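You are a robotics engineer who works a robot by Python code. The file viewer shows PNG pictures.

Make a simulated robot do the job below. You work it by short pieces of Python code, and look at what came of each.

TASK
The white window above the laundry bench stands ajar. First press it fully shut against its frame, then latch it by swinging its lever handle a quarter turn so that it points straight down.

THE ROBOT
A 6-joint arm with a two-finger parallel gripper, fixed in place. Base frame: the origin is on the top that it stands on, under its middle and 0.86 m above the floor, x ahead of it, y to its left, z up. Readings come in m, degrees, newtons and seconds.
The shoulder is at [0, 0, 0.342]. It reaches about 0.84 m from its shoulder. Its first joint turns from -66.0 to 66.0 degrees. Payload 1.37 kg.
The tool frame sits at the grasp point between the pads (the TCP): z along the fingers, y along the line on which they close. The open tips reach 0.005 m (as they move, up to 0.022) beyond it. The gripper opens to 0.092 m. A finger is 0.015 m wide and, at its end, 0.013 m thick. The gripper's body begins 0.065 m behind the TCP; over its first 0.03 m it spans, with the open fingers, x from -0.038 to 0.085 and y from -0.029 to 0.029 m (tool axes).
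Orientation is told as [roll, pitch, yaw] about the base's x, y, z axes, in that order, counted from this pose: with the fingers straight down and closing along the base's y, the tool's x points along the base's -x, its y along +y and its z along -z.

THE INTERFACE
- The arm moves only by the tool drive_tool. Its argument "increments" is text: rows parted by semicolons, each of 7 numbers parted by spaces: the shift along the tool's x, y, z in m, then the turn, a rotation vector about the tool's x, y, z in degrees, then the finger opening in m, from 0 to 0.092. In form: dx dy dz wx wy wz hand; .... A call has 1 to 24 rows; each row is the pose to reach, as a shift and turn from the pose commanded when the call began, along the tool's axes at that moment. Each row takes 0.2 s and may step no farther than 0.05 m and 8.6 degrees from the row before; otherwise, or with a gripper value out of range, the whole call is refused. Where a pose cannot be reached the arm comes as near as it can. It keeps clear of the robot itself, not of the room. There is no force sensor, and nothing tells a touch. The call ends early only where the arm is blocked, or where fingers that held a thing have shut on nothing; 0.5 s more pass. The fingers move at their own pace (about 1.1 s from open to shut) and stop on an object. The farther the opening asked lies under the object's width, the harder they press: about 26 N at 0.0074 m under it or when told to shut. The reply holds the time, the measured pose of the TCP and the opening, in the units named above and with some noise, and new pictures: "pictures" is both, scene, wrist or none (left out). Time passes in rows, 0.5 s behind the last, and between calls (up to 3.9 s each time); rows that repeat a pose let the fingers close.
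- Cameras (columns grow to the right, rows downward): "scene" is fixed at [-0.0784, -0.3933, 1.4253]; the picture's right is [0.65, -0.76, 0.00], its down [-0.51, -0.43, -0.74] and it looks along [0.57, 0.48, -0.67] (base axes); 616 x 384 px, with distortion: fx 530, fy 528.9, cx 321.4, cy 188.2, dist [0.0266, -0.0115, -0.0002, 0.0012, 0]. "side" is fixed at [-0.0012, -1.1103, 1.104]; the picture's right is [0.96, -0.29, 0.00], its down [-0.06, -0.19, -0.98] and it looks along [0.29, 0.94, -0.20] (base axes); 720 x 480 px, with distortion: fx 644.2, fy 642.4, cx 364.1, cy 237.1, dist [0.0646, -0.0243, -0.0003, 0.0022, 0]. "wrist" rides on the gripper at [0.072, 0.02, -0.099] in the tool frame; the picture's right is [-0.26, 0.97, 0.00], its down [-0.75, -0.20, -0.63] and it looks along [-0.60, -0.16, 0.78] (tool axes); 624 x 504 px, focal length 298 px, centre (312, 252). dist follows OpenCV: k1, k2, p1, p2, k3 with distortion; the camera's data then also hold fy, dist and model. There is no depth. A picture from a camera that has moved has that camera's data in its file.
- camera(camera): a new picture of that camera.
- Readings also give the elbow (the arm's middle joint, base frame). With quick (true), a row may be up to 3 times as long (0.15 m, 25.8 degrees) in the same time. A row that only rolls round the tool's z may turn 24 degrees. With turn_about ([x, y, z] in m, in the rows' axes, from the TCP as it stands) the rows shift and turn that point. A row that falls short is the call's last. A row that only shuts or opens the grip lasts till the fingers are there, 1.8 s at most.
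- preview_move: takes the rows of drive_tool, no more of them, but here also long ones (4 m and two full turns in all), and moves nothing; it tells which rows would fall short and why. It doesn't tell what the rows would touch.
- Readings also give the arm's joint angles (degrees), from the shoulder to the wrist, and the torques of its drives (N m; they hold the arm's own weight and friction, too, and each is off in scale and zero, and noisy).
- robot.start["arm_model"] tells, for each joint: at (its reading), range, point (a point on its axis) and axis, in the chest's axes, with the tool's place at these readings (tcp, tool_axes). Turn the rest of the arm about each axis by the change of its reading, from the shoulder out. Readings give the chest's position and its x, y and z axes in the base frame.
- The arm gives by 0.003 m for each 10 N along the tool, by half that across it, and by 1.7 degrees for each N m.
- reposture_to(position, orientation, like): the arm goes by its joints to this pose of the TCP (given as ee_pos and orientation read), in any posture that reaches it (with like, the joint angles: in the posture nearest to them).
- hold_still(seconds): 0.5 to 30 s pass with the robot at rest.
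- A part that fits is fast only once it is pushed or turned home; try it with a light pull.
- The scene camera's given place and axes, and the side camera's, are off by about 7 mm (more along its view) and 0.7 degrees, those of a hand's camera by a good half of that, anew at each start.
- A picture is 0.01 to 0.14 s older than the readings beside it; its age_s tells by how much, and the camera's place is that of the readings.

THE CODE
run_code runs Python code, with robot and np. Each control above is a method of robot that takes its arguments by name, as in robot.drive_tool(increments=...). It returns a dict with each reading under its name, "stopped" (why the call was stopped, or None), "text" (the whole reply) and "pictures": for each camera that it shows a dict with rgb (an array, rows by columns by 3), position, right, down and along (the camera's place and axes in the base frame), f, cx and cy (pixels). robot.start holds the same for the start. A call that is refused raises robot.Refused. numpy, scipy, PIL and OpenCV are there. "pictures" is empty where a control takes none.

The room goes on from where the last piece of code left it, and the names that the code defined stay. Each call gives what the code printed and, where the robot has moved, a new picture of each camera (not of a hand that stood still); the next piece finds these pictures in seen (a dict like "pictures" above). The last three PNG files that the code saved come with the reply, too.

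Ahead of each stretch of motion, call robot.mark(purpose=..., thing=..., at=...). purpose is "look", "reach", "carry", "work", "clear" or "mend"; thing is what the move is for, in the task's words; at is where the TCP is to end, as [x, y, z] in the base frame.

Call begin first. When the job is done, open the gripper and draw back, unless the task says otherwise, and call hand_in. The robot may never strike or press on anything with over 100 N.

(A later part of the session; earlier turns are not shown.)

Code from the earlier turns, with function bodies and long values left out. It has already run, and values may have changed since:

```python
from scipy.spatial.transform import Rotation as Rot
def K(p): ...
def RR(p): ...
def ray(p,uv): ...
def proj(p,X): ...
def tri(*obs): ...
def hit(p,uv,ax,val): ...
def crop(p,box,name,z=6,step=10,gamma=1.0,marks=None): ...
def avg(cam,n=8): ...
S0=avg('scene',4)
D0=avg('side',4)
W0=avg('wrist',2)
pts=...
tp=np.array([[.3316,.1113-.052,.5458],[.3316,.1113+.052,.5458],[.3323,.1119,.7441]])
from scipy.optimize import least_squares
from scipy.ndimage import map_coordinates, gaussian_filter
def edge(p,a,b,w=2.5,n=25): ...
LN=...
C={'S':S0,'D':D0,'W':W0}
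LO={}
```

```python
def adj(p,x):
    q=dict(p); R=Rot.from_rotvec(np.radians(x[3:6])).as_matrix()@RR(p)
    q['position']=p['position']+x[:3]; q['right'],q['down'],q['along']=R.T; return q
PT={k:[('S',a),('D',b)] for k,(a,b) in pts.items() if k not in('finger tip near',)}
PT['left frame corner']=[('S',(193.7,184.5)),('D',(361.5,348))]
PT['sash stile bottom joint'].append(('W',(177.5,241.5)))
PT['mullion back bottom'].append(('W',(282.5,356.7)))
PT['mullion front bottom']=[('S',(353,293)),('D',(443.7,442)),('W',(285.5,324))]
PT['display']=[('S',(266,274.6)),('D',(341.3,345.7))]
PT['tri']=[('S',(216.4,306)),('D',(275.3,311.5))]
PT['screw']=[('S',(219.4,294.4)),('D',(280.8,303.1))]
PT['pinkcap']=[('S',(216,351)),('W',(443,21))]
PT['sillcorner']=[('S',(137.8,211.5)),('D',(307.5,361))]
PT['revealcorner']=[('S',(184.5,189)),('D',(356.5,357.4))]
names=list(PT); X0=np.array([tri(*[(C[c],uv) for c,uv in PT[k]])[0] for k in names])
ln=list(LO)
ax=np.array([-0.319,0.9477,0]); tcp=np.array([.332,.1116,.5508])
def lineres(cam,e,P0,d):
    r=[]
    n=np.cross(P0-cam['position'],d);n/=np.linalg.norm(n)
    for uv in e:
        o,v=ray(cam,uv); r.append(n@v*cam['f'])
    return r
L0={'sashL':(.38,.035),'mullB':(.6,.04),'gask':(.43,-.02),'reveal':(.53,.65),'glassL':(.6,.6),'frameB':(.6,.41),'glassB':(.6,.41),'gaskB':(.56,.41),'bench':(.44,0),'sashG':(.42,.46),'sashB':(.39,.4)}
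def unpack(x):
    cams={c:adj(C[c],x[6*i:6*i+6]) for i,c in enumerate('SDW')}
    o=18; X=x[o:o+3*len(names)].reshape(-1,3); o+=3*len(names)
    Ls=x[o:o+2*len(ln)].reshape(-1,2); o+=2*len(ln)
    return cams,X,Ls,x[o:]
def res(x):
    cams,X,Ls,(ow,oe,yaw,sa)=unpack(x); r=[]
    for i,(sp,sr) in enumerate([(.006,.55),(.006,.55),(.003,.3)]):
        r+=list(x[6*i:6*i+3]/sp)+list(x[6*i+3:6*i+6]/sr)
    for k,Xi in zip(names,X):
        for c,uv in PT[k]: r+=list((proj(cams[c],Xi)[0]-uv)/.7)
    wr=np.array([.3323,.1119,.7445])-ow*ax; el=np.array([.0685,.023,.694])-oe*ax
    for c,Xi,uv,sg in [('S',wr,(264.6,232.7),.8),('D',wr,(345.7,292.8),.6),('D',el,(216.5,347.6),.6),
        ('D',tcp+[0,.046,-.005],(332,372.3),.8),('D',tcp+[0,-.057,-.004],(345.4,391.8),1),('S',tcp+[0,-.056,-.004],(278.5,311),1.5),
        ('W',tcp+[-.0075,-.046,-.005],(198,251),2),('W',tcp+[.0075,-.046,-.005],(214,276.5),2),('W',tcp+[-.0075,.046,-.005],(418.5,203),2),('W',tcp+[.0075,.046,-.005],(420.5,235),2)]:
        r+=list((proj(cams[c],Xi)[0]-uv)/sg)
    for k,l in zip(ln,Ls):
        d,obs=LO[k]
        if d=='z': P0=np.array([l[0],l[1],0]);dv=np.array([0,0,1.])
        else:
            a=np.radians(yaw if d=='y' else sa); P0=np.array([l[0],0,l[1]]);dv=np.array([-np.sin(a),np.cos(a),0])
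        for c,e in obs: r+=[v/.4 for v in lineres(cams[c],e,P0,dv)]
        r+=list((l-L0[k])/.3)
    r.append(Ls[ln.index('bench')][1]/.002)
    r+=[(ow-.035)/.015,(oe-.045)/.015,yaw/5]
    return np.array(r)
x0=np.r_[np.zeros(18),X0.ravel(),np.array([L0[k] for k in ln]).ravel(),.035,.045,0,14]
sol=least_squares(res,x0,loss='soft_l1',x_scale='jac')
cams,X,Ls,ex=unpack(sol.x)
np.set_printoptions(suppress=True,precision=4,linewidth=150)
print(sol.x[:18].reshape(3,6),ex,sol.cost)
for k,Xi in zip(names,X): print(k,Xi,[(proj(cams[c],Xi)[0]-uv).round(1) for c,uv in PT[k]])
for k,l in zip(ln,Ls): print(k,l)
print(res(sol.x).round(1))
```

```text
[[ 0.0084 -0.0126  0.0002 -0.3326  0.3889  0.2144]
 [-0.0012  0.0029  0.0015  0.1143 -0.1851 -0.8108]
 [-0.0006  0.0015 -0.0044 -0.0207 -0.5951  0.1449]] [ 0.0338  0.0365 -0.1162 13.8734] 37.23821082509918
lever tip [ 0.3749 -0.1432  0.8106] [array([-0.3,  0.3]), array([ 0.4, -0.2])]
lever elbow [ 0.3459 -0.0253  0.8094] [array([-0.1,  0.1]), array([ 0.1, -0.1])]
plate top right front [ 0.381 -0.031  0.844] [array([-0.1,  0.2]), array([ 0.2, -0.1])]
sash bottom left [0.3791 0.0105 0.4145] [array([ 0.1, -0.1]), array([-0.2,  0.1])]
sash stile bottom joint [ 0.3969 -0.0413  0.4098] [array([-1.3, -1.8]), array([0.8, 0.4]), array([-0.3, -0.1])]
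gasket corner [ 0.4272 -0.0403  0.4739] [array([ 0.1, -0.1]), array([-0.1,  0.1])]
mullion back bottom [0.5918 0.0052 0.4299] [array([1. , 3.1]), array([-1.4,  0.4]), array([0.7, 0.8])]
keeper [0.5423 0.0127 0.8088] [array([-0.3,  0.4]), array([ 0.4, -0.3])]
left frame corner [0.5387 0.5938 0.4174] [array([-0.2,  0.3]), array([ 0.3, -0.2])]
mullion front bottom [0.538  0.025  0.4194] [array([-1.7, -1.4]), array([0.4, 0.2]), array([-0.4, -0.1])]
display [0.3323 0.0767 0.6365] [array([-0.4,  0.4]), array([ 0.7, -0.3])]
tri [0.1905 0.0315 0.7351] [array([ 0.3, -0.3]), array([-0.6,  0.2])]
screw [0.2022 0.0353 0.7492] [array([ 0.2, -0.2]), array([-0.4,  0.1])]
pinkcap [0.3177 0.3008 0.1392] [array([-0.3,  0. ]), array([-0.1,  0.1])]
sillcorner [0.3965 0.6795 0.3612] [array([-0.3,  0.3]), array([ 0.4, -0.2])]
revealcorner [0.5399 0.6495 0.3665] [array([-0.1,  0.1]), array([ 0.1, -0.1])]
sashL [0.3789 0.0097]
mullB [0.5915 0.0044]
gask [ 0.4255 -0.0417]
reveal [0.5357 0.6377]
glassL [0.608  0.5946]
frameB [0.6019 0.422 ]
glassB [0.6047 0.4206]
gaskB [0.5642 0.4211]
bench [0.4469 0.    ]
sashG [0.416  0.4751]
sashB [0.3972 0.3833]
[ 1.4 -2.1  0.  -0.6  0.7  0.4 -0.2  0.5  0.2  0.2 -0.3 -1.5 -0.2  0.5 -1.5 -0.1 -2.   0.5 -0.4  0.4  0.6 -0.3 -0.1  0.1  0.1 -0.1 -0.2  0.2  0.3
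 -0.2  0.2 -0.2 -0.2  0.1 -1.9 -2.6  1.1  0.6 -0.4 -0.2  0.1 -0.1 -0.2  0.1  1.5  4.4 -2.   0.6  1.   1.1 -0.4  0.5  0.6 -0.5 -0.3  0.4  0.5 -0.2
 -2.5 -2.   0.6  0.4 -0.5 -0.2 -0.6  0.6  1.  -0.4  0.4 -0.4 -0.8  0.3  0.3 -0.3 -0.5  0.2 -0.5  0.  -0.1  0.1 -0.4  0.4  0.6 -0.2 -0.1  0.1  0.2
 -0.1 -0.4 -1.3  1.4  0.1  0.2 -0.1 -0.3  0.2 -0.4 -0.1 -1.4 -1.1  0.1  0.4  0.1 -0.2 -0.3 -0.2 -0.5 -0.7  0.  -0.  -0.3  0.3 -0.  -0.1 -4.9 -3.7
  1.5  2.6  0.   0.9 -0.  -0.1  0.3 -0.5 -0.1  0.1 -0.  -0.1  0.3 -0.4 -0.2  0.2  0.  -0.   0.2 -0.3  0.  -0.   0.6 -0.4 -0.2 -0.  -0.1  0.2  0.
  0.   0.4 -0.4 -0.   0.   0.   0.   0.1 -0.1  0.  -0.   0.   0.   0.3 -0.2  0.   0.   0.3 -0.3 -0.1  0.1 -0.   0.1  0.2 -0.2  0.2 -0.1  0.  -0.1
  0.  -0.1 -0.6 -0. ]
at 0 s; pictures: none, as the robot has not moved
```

```python
PT['mullion back bottom']=PT['mullion back bottom'][:2]
LO['mullB']=('z',LO['mullB'][1][:2])
sol=least_squares(res,x0,loss='soft_l1',x_scale='jac')
cams,X,Ls,ex=unpack(sol.x)
print(sol.x[:18].reshape(3,6),ex,sol.cost)
for k,Xi in zip(names,X): print(k,Xi,[(proj(cams[c],Xi)[0]-uv).round(1) for c,uv in PT[k]])
for k,l in zip(ln,Ls): print(k,l)
print(res(sol.x).round(1))
cov=np.linalg.inv(sol.jac.T@sol.jac); print(np.sqrt(np.diag(cov))[18:27])
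CX={c:sol.x[6*i:6*i+6].copy() for i,c in enumerate(['scene','side','wrist'])}
crop(D0,(540,0,720,480),'a.png',3,step=20)
crop(S0,(536,290,616,384),'b.png',8,gamma=.7)
```

```text
[[ 0.0108 -0.0051 -0.0013 -0.4114  0.4145  0.3089]
 [-0.0017  0.001   0.0015  0.1613 -0.1501 -0.8071]
 [ 0.0001  0.0015 -0.0039 -0.0291 -0.1739  0.1275]] [ 0.0302  0.035  -0.1094 13.8722] 7.11331003404847
lever tip [ 0.3772 -0.1357  0.8082] [array([-0.1,  0.1]), array([ 0.2, -0.1])]
lever elbow [ 0.3476 -0.0181  0.8076] [array([ 0.1, -0.1]), array([-0.1,  0.1])]
plate top right front [ 0.3829 -0.0238  0.8423] [array([ 0.1, -0.1]), array([-0.1,  0.1])]
sash bottom left [0.3814 0.0184 0.4097] [array([ 0.1, -0.1]), array([-0.1,  0. ])]
sash stile bottom joint [ 0.3953 -0.0404  0.4105] [array([0. , 0.1]), array([ 0.1, -0.1]), array([ 0. , -0.1])]
gasket corner [ 0.43   -0.0324  0.4691] [array([ 0.1, -0.1]), array([-0.1,  0.1])]
mullion back bottom [0.6043 0.0231 0.4193] [array([-0.,  0.]), array([ 0., -0.])]
keeper [0.5452 0.0207 0.8064] [array([ 0., -0.]), array([-0.,  0.])]
left frame corner [0.5393 0.6003 0.4151] [array([-0.1,  0.1]), array([ 0.1, -0. ])]
mullion front bottom [0.5367 0.0256 0.419 ] [array([-0.2,  0.3]), array([-0.1,  0.3]), array([0.1, 0.4])]
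display [0.3338 0.0839 0.6338] [array([-0.4,  0.4]), array([ 0.7, -0.2])]
tri [0.1915 0.0381 0.7334] [array([ 0.2, -0.2]), array([-0.4,  0.1])]
screw [0.2032 0.0419 0.7477] [array([ 0.1, -0.1]), array([-0.2,  0.1])]
pinkcap [0.3126 0.2944 0.1583] [array([0.1, 0. ]), array([ 0., -0.])]
sillcorner [0.3964 0.6847 0.3597] [array([-0.2,  0.2]), array([ 0.3, -0.1])]
revealcorner [0.5404 0.6559 0.3642] [array([ 0.1, -0.1]), array([-0.1,  0.1])]
sashL [0.3814 0.0183]
mullB [0.6033 0.0224]
gask [ 0.4292 -0.0325]
reveal [0.5398 0.6518]
glassL [0.6048 0.5968]
frameB [0.6058 0.4168]
glassB [0.6056 0.4173]
gaskB [0.5646 0.4184]
bench [0.4426 0.    ]
sashG [0.4216 0.4694]
sashB [0.386  0.4076]
[ 1.8 -0.9 -0.2 -0.7  0.8  0.6 -0.3  0.2  0.3  0.3 -0.3 -1.5  0.   0.5 -1.3 -0.1 -0.6  0.4 -0.2  0.2  0.2 -0.1  0.1 -0.1 -0.1  0.1  0.1 -0.1 -0.1
  0.1  0.1 -0.1 -0.1  0.1  0.   0.1  0.2 -0.2  0.  -0.1  0.1 -0.2 -0.2  0.1 -0.   0.   0.  -0.   0.  -0.  -0.   0.  -0.1  0.1  0.1 -0.1 -0.3  0.4
 -0.2  0.5  0.2  0.5 -0.5  0.6  0.9 -0.3  0.3 -0.3 -0.5  0.2  0.2 -0.2 -0.3  0.1  0.1  0.   0.  -0.  -0.2  0.3  0.4 -0.1  0.1 -0.1 -0.2  0.1  0.2
 -0.1 -0.  -0.3  0.3 -0.3  0.   0.3 -0.1 -0.  -0.1  0.   0.2  0.4  0.3 -0.1 -0.2 -0.2 -0.4 -0.6 -0.1  0.2 -0.1  0.1  0.  -0.1 -0.2  0.3 -0.2  0.2
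  0.  -0.1 -0.   0.   0.3 -0.3 -0.  -0.   0.2 -0.3  0.1 -0.1  0.   0.   0.1 -0.2  0.  -0.   0.1 -0.2  0.   0.1 -0.2  0.1  0.   0.   0.1 -0.1 -0.1
  0.1  0.   0.  -0.1  0.1  0.  -0.   0.   0.   0.1 -0.1  0.   0.   0.  -0.  -0.1  0.1  0.   0.   0.  -0.  -0.   0.  -0.   0.   0.  -0.3 -0.7 -0. ]
[0.0018 0.0024 0.002  0.0017 0.0026 0.002  0.0018 0.0026 0.002 ]
at 0 s; pictures: a.png, b.png
```

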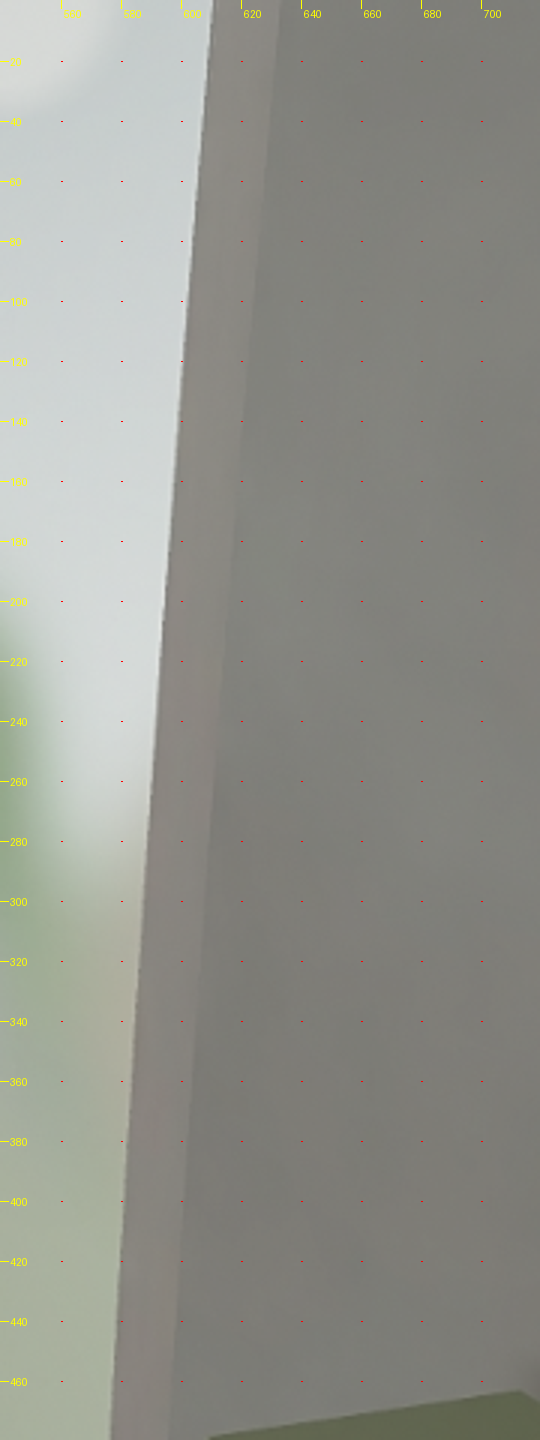

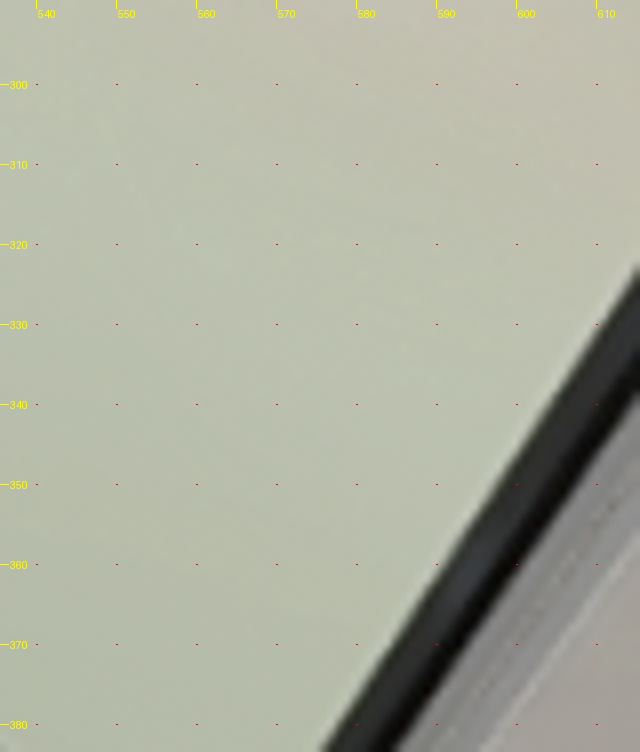

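```python
Sc,Dc,Wc=cams['S'],cams['D'],cams['W']
a0=np.radians(13.9); n0=np.array([np.cos(a0),np.sin(a0),0]); u0=np.array([-np.sin(a0),np.cos(a0),0]); F0=np.array([.3857,0,0])
def hitpl(p,uv,P0,n):
    o,v=ray(p,uv); return o+v*((P0-o)@n)/(v@n)
print('right stile inner edge',hitpl(Sc,(597,383),F0,n0),hitpl(Sc,(615,358.5),F0,n0))
G=np.array([.4216,0,0]); print('right gasket',hitpl(Sc,(585,383),G,n0),hitpl(Sc,(615,339),G,n0))
print('lip',hit(Wc,(226,215.5),2,.4095),hit(Wc,(238.5,226),2,.4095),'body back',hit(Wc,(259.5,281),2,.422))
print('mullion',hit(Wc,(285.5,324),2,.419),hit(Wc,(324,318),2,.419))
for k,Xi in zip(names[:6],X): print(k,(Xi-F0)@u0,(Xi-F0)@n0)
print((hitpl(Sc,(585,383),G,n0)-F0)@u0,(hitpl(Sc,(597,383),F0,n0)-F0)@u0)
AM=robot.start['arm_model']; CH=np.array([0,0,.342])
def fk(q,full=False):
    T=np.eye(4); P=[]
    for i in range(7):
        a=np.array(AM['axis'][i]);p=np.array(AM['point'][i])
        P.append(T[:3,:3]@p+T[:3,3]+CH)
        if np.linalg.norm(a)<.5: continue
        R=Rot.from_rotvec(a/np.linalg.norm(a)*np.radians(q[i]-AM['at'][i])).as_matrix()
        M=np.eye(4);M[:3,:3]=R;M[:3,3]=p-R@p;T=T@M
    pos=T[:3,:3]@np.array(AM['tcp'])+T[:3,3]+CH; R=T[:3,:3]@np.array(AM['tool_axes']).T
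    return (pos,R,P) if full else (pos,R)
idx=[0,1,3,4,5,6]
def ik(p,R,q0):
    def f(x):
        q=np.zeros(7);q[idx]=x;pp,Rr=fk(q); return np.r_[pp-p,.2*Rot.from_matrix(Rr@R.T).as_rotvec()]
    s=least_squares(f,np.array(q0)[idx]);q=np.zeros(7);q[idx]=s.x;return q
RD=np.diag([-1.,1,-1])
def Rof(o): return Rot.from_euler('xyz',o,degrees=True).as_matrix()@RD
def Rz(d): return Rot.from_euler('z',d,degrees=True).as_matrix()
def Rx(d): return Rot.from_euler('x',d,degrees=True).as_matrix()
Rh=np.array([[0,-1,0],[0,0,-1],[1,0,0.]]).T   # z=+X, x=-Y, y=-Z
print(np.linalg.det(Rh))
Rg=Rz(13.9-14)@Rh
elb=X[1];tip=X[0]
Lg=tip+u0*0.04; Lg[2]=.808
pg=Lg-Rg[:,2]*0.006; ppre=pg-Rg[:,2]*.06
print(Lg,pg,ppre)
p0=np.array([.332,.1116,.5508])
def path(N=22):
    out=[];rv=Rot.from_matrix(RD.T@Rg).as_rotvec()
    c1=np.array([.29,.06,.60]);c2=ppre+np.array([-.05,.02,-.03])
    v=np.minimum(1,np.minimum((np.arange(N)+1)/4,(N-np.arange(N))/5)); ss=np.cumsum(v)/v.sum()
    for s in ss:
        p=(1-s)**3*p0+3*s*(1-s)**2*c1+3*s*s*(1-s)*c2+s**3*ppre
        out.append((p,RD@Rot.from_rotvec(rv*s).as_matrix(),.092-(.092-.06)*s))
    return out
q=np.array(AM['at'])
for p,R,h in path():
    q=ik(p,R,q);print(p,q.round(0),fk(q,True)[2][3],fk(q,True)[2][5])
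```

```text
right stile inner edge [ 0.4984 -0.4556  0.667 ] [ 0.4985 -0.456   0.7381]
right gasket [ 0.5319 -0.4457  0.6053] [ 0.5318 -0.4455  0.7363]
lip [0.3808 0.0183 0.4095] [0.3946 0.0247 0.4095] body back [0.457  0.0234 0.422 ]
mullion [0.536  0.0257 0.419 ] [0.5371 0.0735 0.419 ]
lever tip -0.1296529155445415 -0.040811734237416915
lever elbow -0.008441887711498003 -0.04137093954108412
plate top right front -0.022448776956368495 -0.00848566467637742
sash bottom left 0.0189124973945628 0.0002225950253191925
sash stile bottom joint -0.04151358777652155 -0.00040460166708769236
gasket corner -0.04205094230778851 0.035197283143037786
-0.4677990052030055 -0.46931677270926414
1.0
[ 0.3676 -0.0968  0.808 ] [ 0.3616 -0.0968  0.808 ] [ 0.3016 -0.0967  0.808 ]
[0.3303 0.1095 0.5529] [-19.   6.   0.  80.  -1.  94.  18.] [0.0637 0.0219 0.6953] [0.327  0.1126 0.7468]
[0.3269 0.1049 0.5574] [-20.   5.   0.  81.  -4.  93.  17.] [0.0556 0.02   0.6968] [0.3171 0.1142 0.7509]
[0.3219 0.0975 0.5652] [-21.   3.   0.  82.  -7.  92.  15.] [0.0432 0.0165 0.6987] [0.302  0.1155 0.7573]
[0.3154 0.0865 0.5771] [-22.  -0.   0.  83. -12.  91.  12.] [0.0265 0.0108 0.7005] [0.2815 0.1153 0.766 ]
[0.3091 0.0745 0.5907] [-23.  -3.   0.  84. -16.  90.   9.] [0.0097 0.0042 0.7015] [0.2609 0.1128 0.7746]
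[0.3032 0.0617 0.6056] [-24.  -6.   0.  86. -21.  89.   5.] [-0.0069 -0.0032  0.7016] [0.2404 0.1082 0.7831]
[0.2977 0.0483 0.6216] [-25.  -9.   0.  87. -25.  87.   2.] [-0.0234 -0.0108  0.7007] [0.2203 0.1016 0.7913]
[0.2927 0.0344 0.6384] [-25. -12.   0.  87. -28.  85.  -3.] [-0.0396 -0.0184  0.699 ] [0.2008 0.093  0.7989]
[0.2884 0.0203 0.6557] [-24. -15.   0.  88. -31.  83.  -7.] [-0.0556 -0.0252  0.6964] [0.1823 0.0825 0.8058]
[0.2846 0.0061 0.6733] [-23. -17.   0.  89. -34.  79. -13.] [-0.0714 -0.0305  0.6932] [0.1651 0.0704 0.8119]
[ 0.2816 -0.0079  0.691 ] [-21. -20.   0.  89. -35.  75. -19.] [-0.087  -0.0332  0.6894] [0.1492 0.0568 0.8171]
[ 0.2795 -0.0216  0.7084] [-17. -22.   0.  90. -35.  70. -26.] [-0.1022 -0.0317  0.6854] [0.135  0.0419 0.8213]
[ 0.2782 -0.0348  0.7254] [-12. -24.   0.  90. -32.  63. -35.] [-0.1164 -0.0245  0.6814] [0.1228 0.0258 0.8244]
[ 0.278  -0.0473  0.7416] [ -4. -26.   0.  90. -25.  56. -46.] [-0.1278 -0.01    0.678 ] [0.1127 0.0089 0.8263]
[ 0.2788 -0.0589  0.7567] [  5. -27.   0.  91. -14.  49. -60.] [-0.1337  0.0111  0.6757] [ 0.105  -0.0087  0.8269]
[ 0.2807 -0.0694  0.7706] [ 15. -27.   0.  91.   2.  43. -79.] [-0.1315  0.0352  0.6749] [ 0.0998 -0.0267  0.8261]
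[ 0.2839 -0.0786  0.7829] [  25.  -27.    0.   91.   22.   40. -100.] [-0.1219  0.0561  0.6757] [ 0.0973 -0.0448  0.8239]
[ 0.2884 -0.0864  0.7934] [  33.  -26.    0.   92.   41.   41. -120.] [-0.1084  0.0695  0.6778] [ 0.0977 -0.0627  0.8202]
[ 0.293  -0.0914  0.8004] [  37.  -25.    0.   92.   54.   42. -134.] [-0.0972  0.0743  0.6802] [ 0.1002 -0.0766  0.8161]
[ 0.297  -0.0944  0.8046] [  40.  -24.    0.   93.   62.   44. -143.] [-0.0894  0.0749  0.6822] [ 0.1033 -0.0867  0.8124]
[ 0.3   -0.096  0.807] [  41.  -23.    0.   93.   67.   45. -149.] [-0.0845  0.0742  0.6836] [ 0.1061 -0.0933  0.8095]
[ 0.3016 -0.0967  0.808 ] [  42.  -23.    0.   93.   69.   45. -152.] [-0.0822  0.0735  0.6843] [ 0.1076 -0.0965  0.808 ]
at 0 s; pictures: none, as the robot has not moved
```

```python
H=np.array([.516,-.523,0]); piv0=F0+u0*(-.0095)+n0*(-.0412); piv0[2]=.808
q2=q.copy()
for d in np.linspace(0,14.5,5):
    p=H+Rz(-d)@(pg-H);R=Rz(-d)@Rg;q2=ik(p,R,q2);print(p,q2.round(0))
pv=H+Rz(-14.5)@(piv0-H);print('pivot',pv)
for t in np.linspace(0,92,7):
    pp=pv+Rx(t)@(p-pv);q2=ik(pp,Rx(t)@R,q2);print(pp,q2.round(0))
def rows(L,pc,Rc):
    return '; '.join(' '.join('%.5f'%v for v in np.r_[Rc.T@(p-pc),np.degrees(Rot.from_matrix(Rc.T@R).as_rotvec()),h]) for p,R,h in L)
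cur=[p0.copy(),RD.copy()]
L=path(21)
print(robot.preview_move(increments=rows(L,*cur))['text'])
```

```text
[ 0.3616 -0.0968  0.808 ] [  30.  -16.    0.   88.   63.   34. -148.]
[ 0.3889 -0.0879  0.808 ] [  21.  -13.    0.   86.   48.   24. -135.]
[ 0.4166 -0.0807  0.808 ] [  14.  -10.    0.   84.   23.   17. -112.]
[ 0.4448 -0.0753  0.808 ] [  9.  -6.   0.  80.  -9.  16. -82.]
[ 0.4732 -0.0717  0.808 ] [  5.  -1.   0.  75. -33.  19. -59.]
pivot [0.4795 0.0069 0.808 ]
[ 0.4732 -0.0717  0.808 ] [  5.  -1.   0.  75. -33.  19. -59.]
[ 0.4732 -0.0689  0.7872] [  4.  -2.   0.  77. -29.  21. -47.]
[ 0.4732 -0.0607  0.7679] [  4.  -2.   0.  79. -24.  22. -36.]
[ 0.4732 -0.0477  0.7514] [  3.  -2.   0.  81. -19.  23. -26.]
[ 0.4732 -0.0308  0.739 ] [  1.  -3.   0.  82. -14.  24. -16.]
[ 0.4732 -0.0112  0.7315] [ 0. -3.  0. 83. -8. 24. -5.]
[0.4732 0.0096 0.7294] [-2. -3.  0. 83. -3. 24.  5.]
every row is in reach
at 0 s; pictures: scene, wrist, side
```

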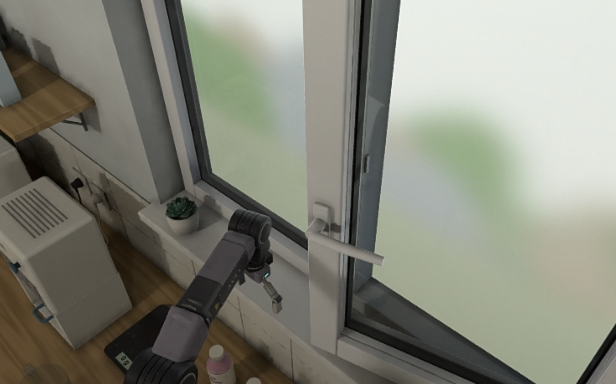

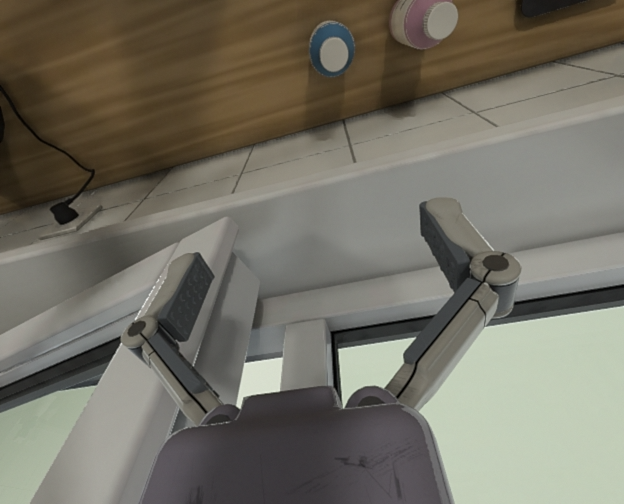

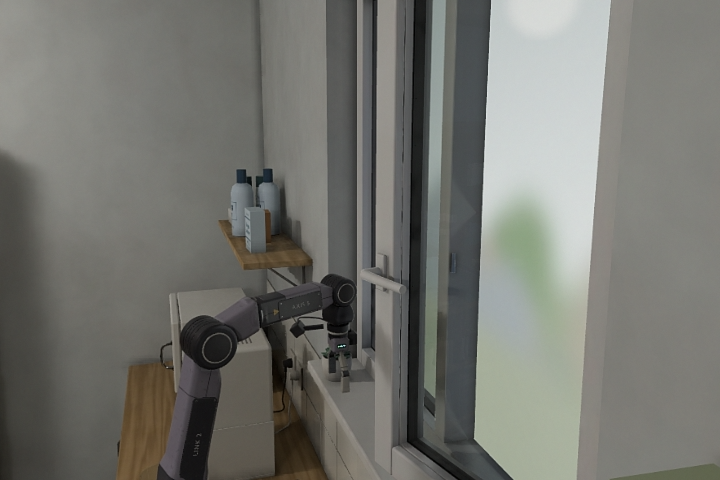

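```python
LOG=[]
def go(L,**kw):
    r=robot.drive_tool(increments=rows(L,*cur),**kw)
    cur[0],cur[1]=L[-1][0].copy(),L[-1][1].copy()
    LOG.append(r); print(r['text']); print('stopped',r['stopped'])
    print('pos err',np.array(r['ee_pos'])-cur[0],'rot err',np.degrees(Rot.from_matrix(Rof(r['orientation'])@cur[1].T).as_rotvec()))
    return r
robot.mark(purpose='reach',thing='lever handle of the white window',at=pg.round(4).tolist())
r=go(L)
```

```text
clock: 4.6
ee_pos: [0.3009, -0.0959, 0.8085]
orientation: [-90.0, 0.2, 89.7]
opening: 0.0602
joint angles: [41.3, -22.8, 0.0, 92.8, 68.4, 44.9, -151.0]
joint torques: [-0.69, 0.19, -0.07, -4.27, 0.37, -0.44, -0.09]
elbow: [-0.084, 0.0718, 0.6832]
joints allow a turn about the tool's z of: [320.0, -20.0]
chest position: [-0.0002, -0.0005, 0.3413]
chest axes: [[1.0, 0.0, 0.0], [0.0, 1.0, 0.0], [0.0, 0.0, 1.0]]
stopped None
pos err [-0.0007  0.0008  0.0005] rot err [-0.2     0.0007 -0.2   ]
at 5 s; pictures: scene, wrist, side
```

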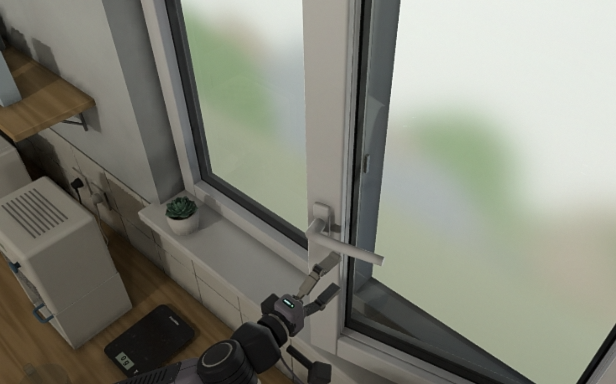

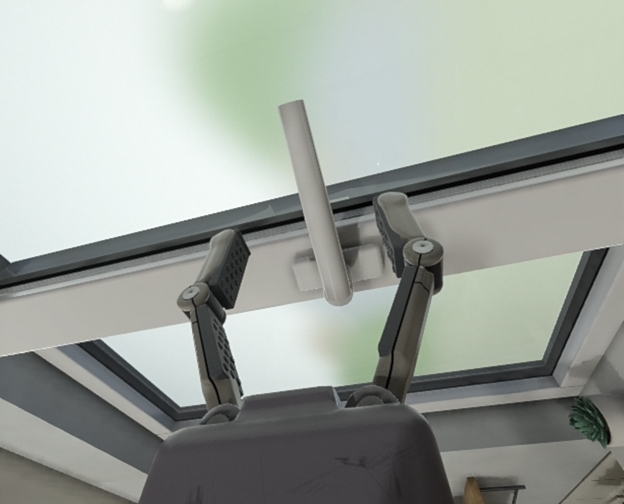

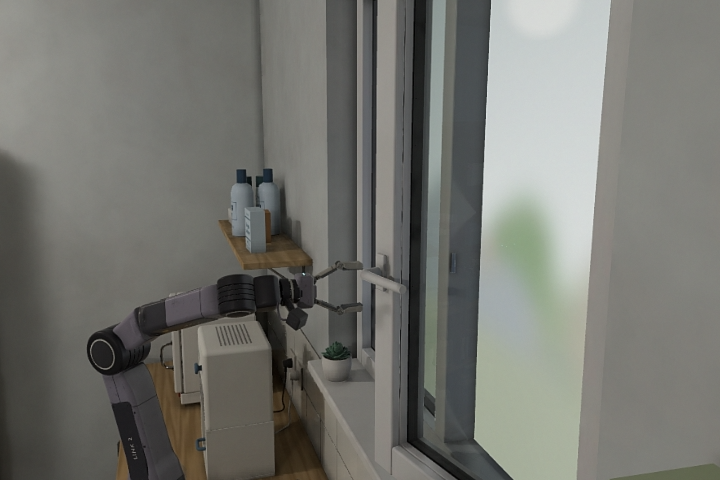

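```python
Rw0=RR(W0); wt=Rw0.T@CX['wrist'][:3]; wr_=Rw0.T@CX['wrist'][3:]
def fix(p,name):
    if name=='wrist':
        R=RR(p); return adj(p,np.r_[R@wt,R@wr_])
    return adj(p,CX[name])
def snap(n=3): return [fix(avg(c,n),c) for c in('scene','side','wrist')]
S1,D1,W1=snap()
pe=np.array(r['ee_pos']);Re=Rof(r['orientation'])
fp=[pe+Re@np.array([sx*.0075,sy*.0301,.016]) for sx in(-1,1) for sy in(-1,1)]
mk=[tip,elb,X[2],piv0,Lg]+fp+[[.3814,.0183,z] for z in(.7,.75,.85,.9)]+[[.4292,-.0325,z] for z in(.7,.75,.85,.9)]
crop(W1,(160,80,480,340),'a.png',4,step=20,marks=proj(W1,mk))
crop(S1,(260,190,400,330),'b.png',7,marks=proj(S1,mk))
crop(D1,(290,235,420,335),'c.png',8,marks=proj(D1,mk))
```

```text
at 5 s; pictures: a.png, b.png, c.png
```

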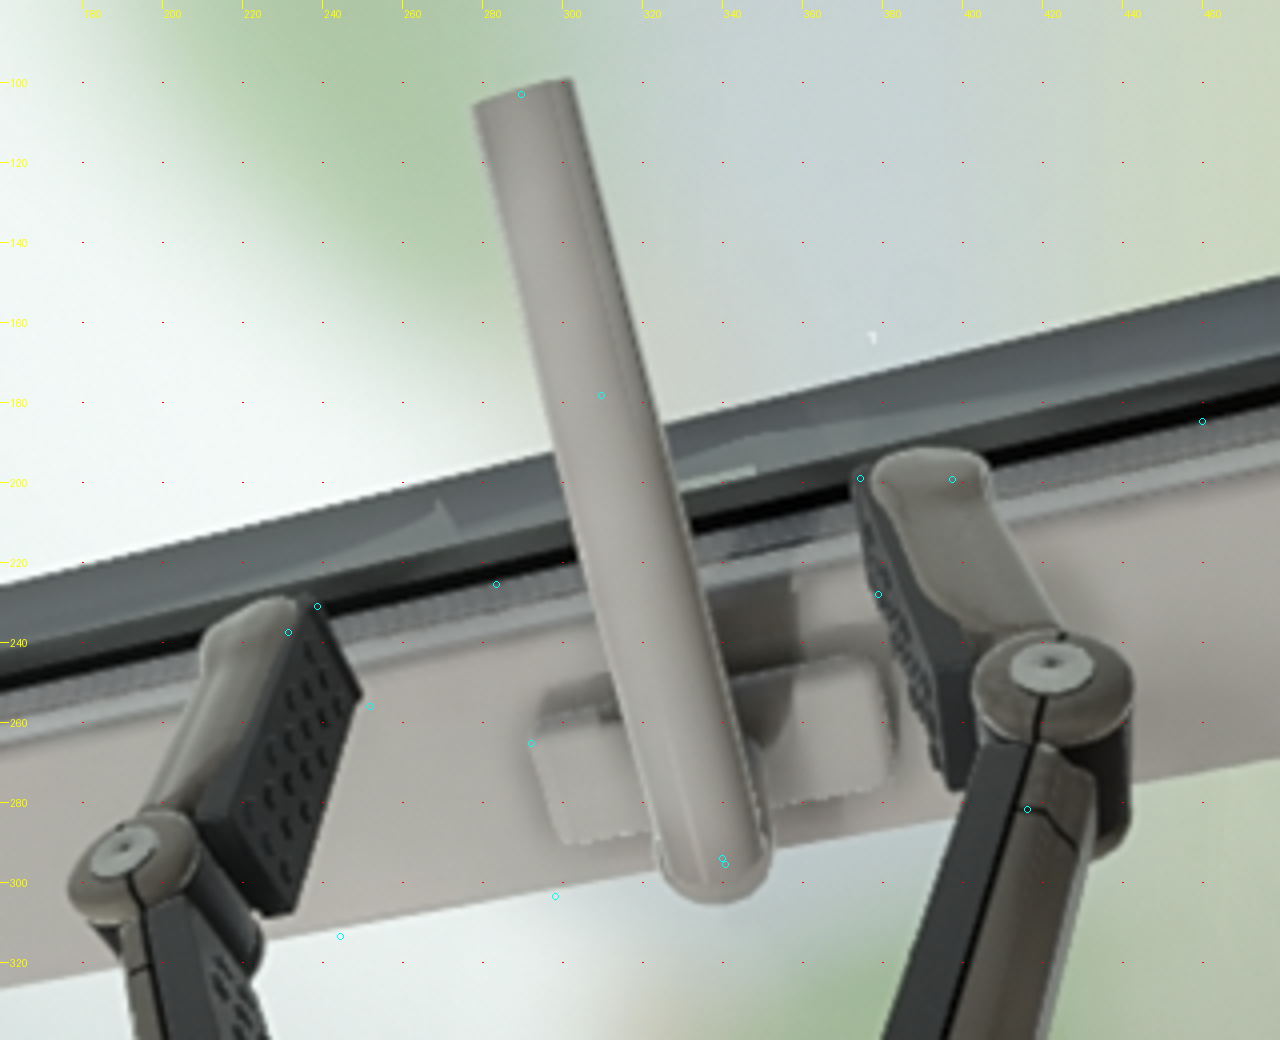

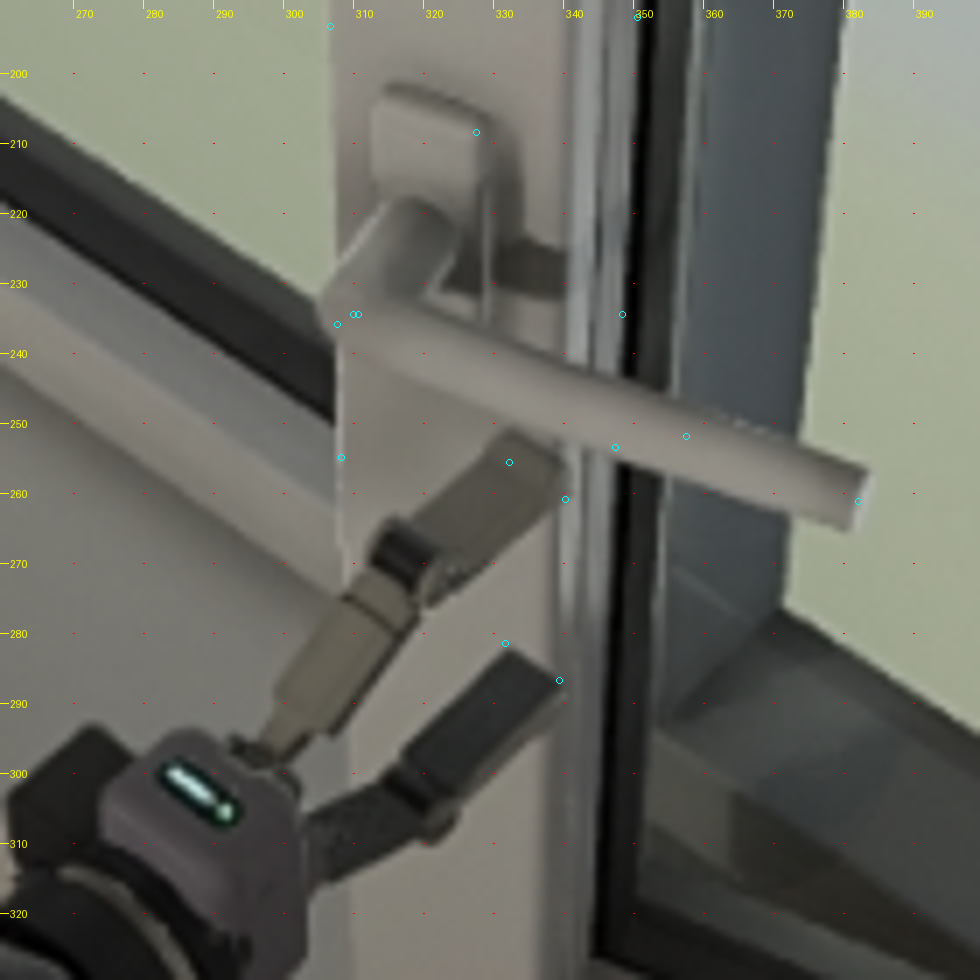

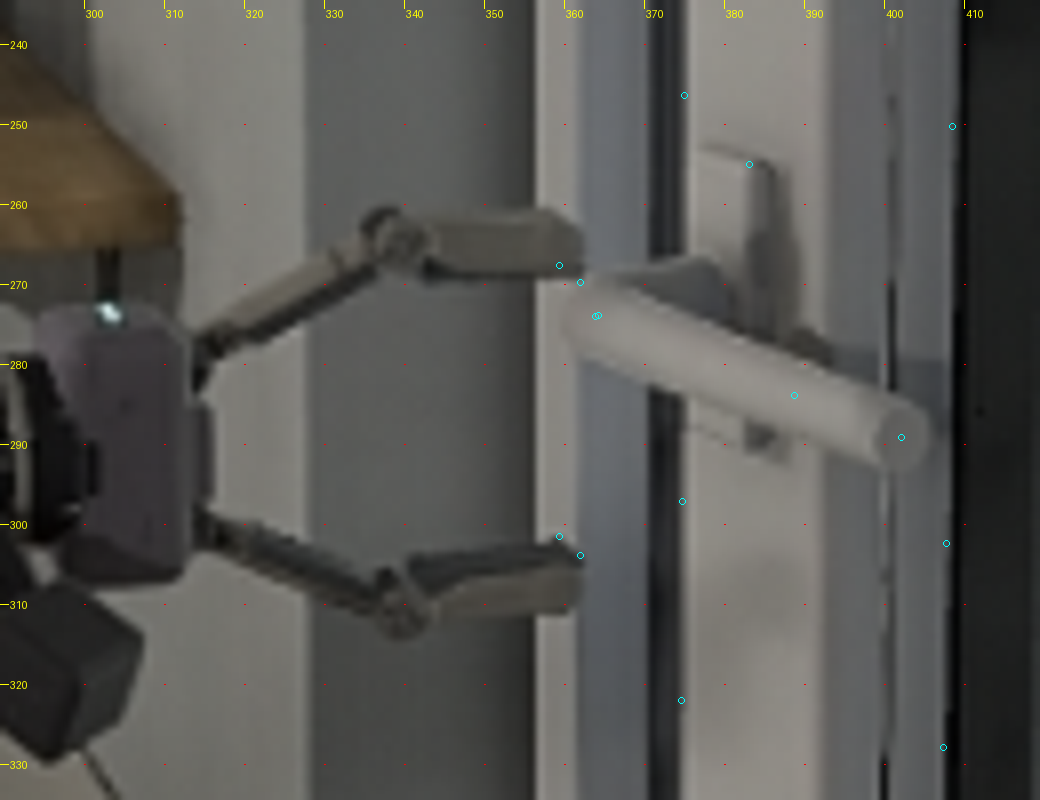

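```python
Lg[2]=.8084; piv0[2]=.8084
pg=Lg-Rg[:,2]*0.007
L=[(ppre+(pg-ppre)*s,Rg,h) for s,h in[(.15,.056),(.45,.05),(.75,.044),(.93,.039),(1,.034),(1,0.0)]]
r=go(L)
```

```text
clock: 6.6
ee_pos: [0.3608, -0.0982, 0.8081]
orientation: [-89.8, 0.1, 89.8]
opening: 0.0162
joint angles: [29.8, -15.5, 0.0, 88.1, 61.8, 34.0, -147.3]
joint torques: [0.15, -2.38, -0.07, -5.21, 0.55, -0.54, -0.18]
elbow: [-0.0577, 0.0349, 0.6949]
joints allow a turn about the tool's z of: [320.0, -20.0]
chest position: [-0.0002, -0.0005, 0.3413]
chest axes: [[1.0, 0.0, 0.0], [0.0, 1.0, 0.0], [0.0, 0.0, 1.0]]
stopped None
pos err [ 0.0002 -0.0014 -0.0003] rot err [-0.0995  0.2003 -0.1002]
at 7 s; pictures: scene, wrist, side
```

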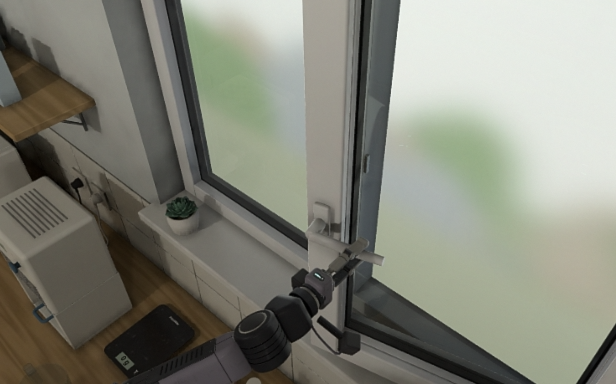

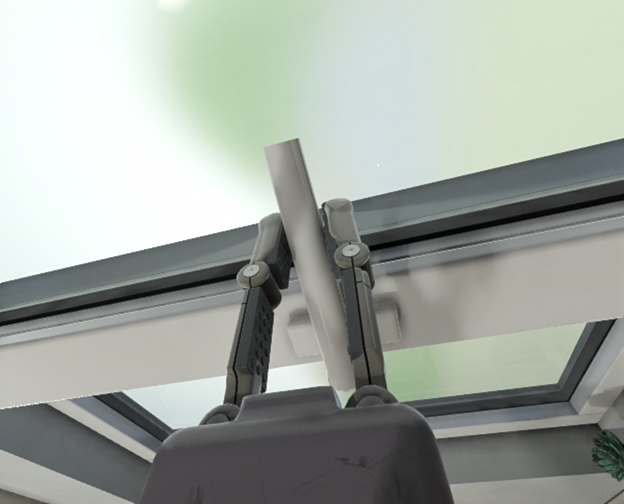

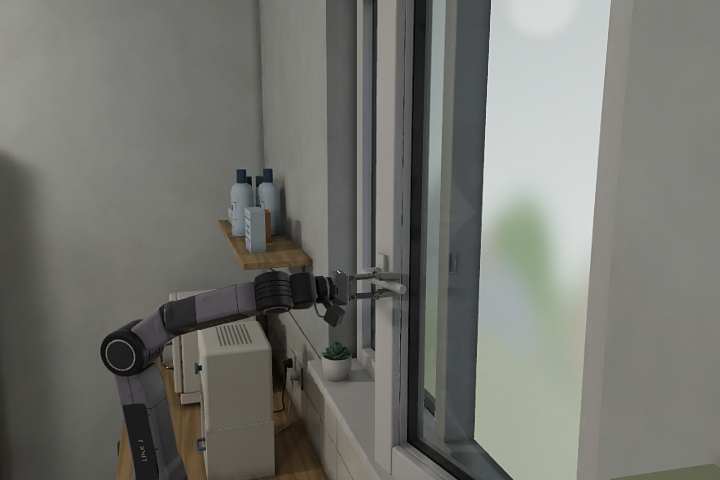

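```python
S2,D2,W2=snap(2)
def arc(d): return H+Rz(-d)@(pg-H),Rz(-d)@Rg
def prof(N,a,b):
    v=np.minimum(1,np.minimum((np.arange(N)+1)/a,(N-np.arange(N))/b)); return np.cumsum(v)/v.sum()
L=[(*arc(14.0*s),0.0) for s in prof(13,3,6)]
robot.mark(purpose='work',thing='white window (press it shut against its frame)',at=L[-1][0].round(4).tolist())
r=go(L)
S3,D3,W3=snap(2)
crop(W2,(200,120,440,400),'a.png',4,step=20)
crop(W3,(200,120,440,400),'b.png',4,step=20)
```

```text
clock: 9.5
ee_pos: [0.4655, -0.0721, 0.8078]
orientation: [-89.7, 0.0, 75.9]
opening: 0.0162
joint angles: [5.1, -2.1, 0.0, 75.9, -28.9, 18.7, -62.5]
joint torques: [-2.35, -3.39, -0.1, -5.78, -0.16, -1.85, -0.1]
elbow: [0.0164, -0.0018, 0.6998]
joints allow a turn about the tool's z of: [230.0, -110.0]
chest position: [-0.0002, -0.0005, 0.3413]
chest axes: [[1.0, 0.0, 0.0001], [0.0, 1.0, 0.0001], [-0.0001, -0.0001, 1.0]]
stopped None
pos err [-0.0028 -0.0002 -0.0006] rot err [0.0731 0.291  0.    ]
at 10 s; pictures: scene, wrist, side, a.png, b.png
```

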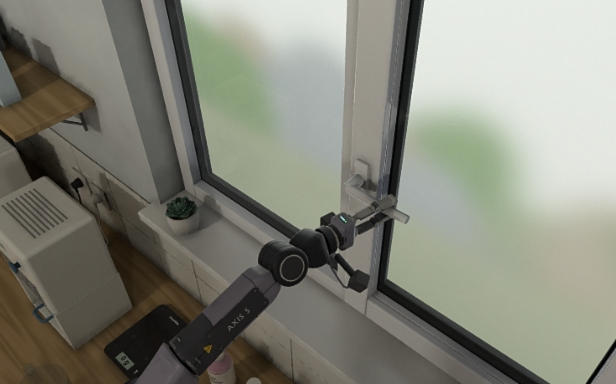

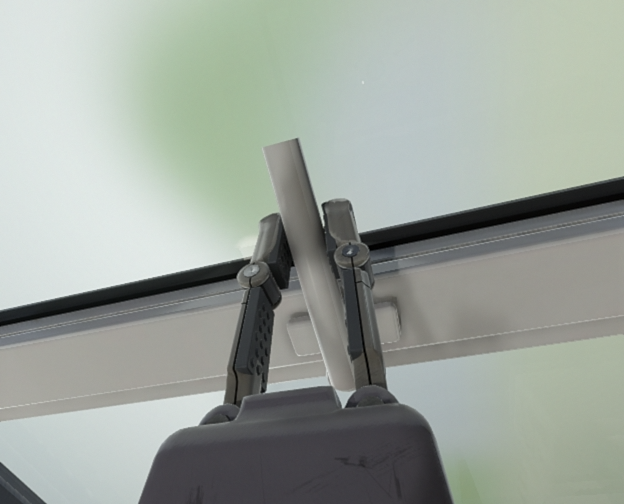

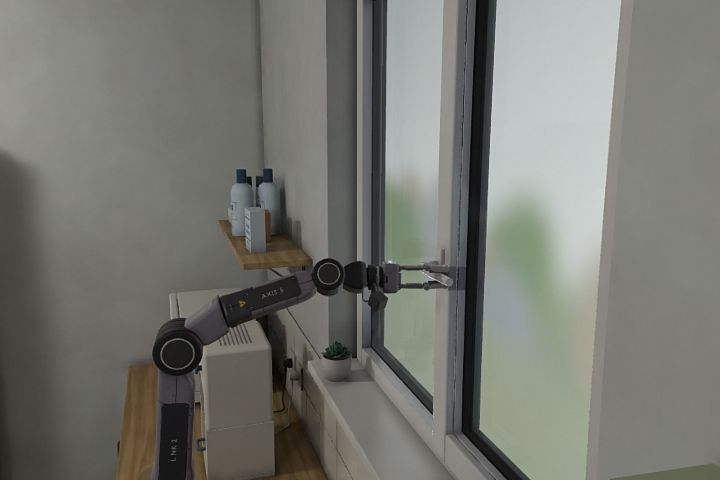

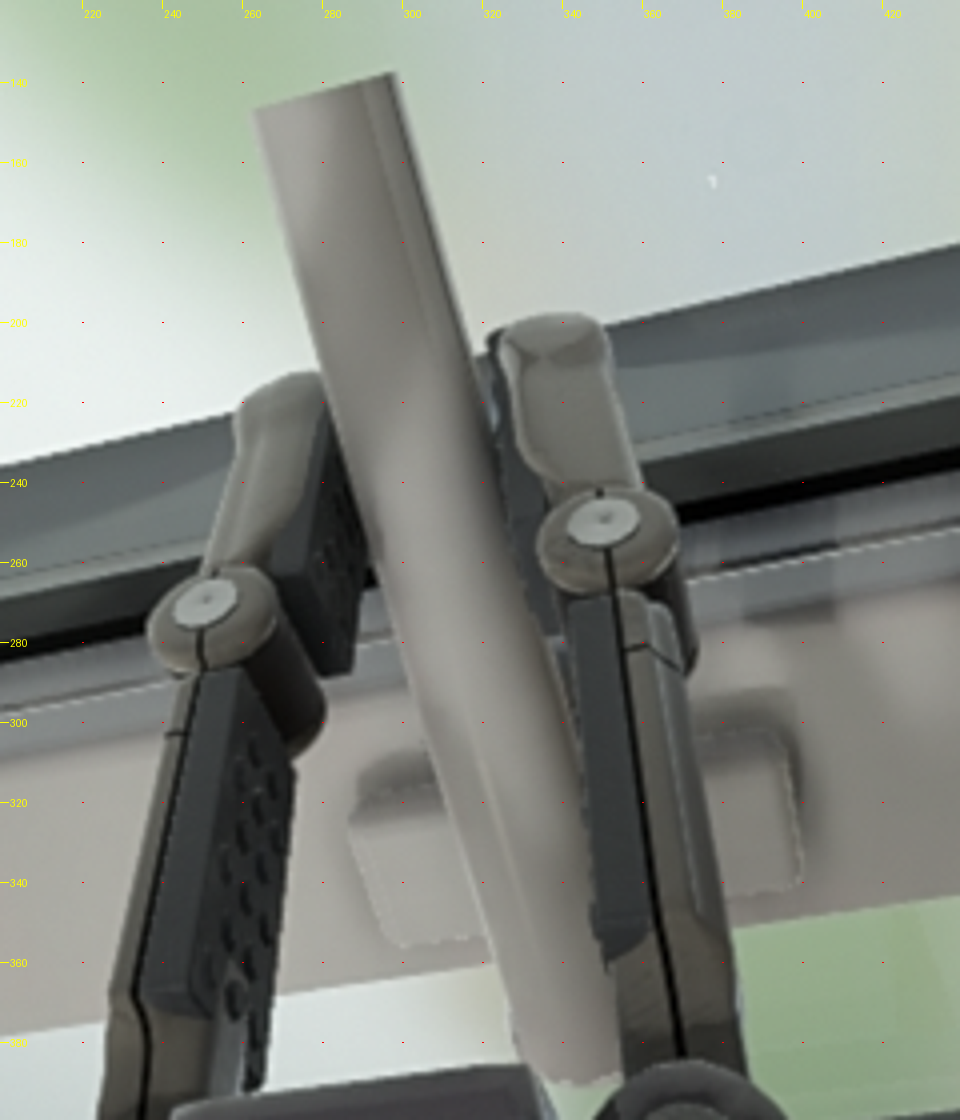

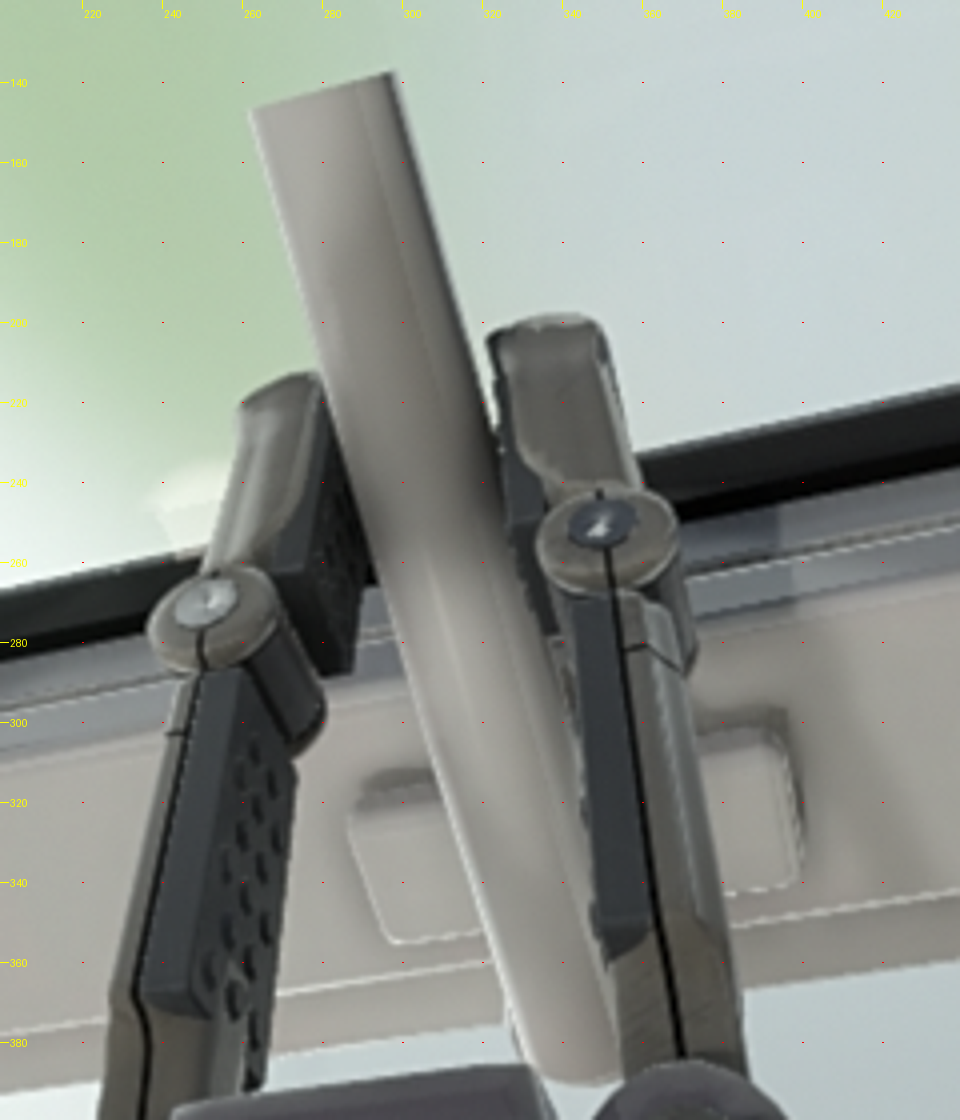

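```python
def sashang(S,D,d):
    out=[]
    for c,(ua,ub),base in[(S,(-.08,-.33),np.array([.4216,0,.4694])),(D,(-.05,-.13),np.array([.4216,0,.4694])),(S,(-.06,-.26),np.array([.386,0,.4076]))]:
        E=[H+Rz(-d)@(base+u0*u-H) for u in(ua,ub)]
        uv=proj(c,E); e,sd,n=edge(c,uv[0],uv[1],w=2.5)
        A,B=[hit(c,x,2,base[2]) for x in e]
        print(uv.round(0).tolist(),A,B,'ang',round(np.degrees(np.arctan2(B[0]-A[0],A[1]-B[1])),2),sd,n)
sashang(S3,D3,13.65)
crop(S3,(320,140,460,330),'a.png',6)
crop(D3,(400,380,520,480),'b.png',8)
```

```text
[[393.0, 300.0], [500.0, 371.0]] [ 0.549  -0.0724  0.4694] [ 0.5481 -0.3225  0.4694] ang -0.21 0.05 25
[[464.0, 435.0], [484.0, 455.0]] [ 0.5486 -0.0419  0.4694] [ 0.5484 -0.1224  0.4694] ang -0.14 0.07 25
[[371.0, 320.0], [450.0, 375.0]] [ 0.514  -0.044   0.4076] [ 0.5135 -0.2441  0.4076] ang -0.14 0.05 25
at 10 s; pictures: a.png, b.png
```

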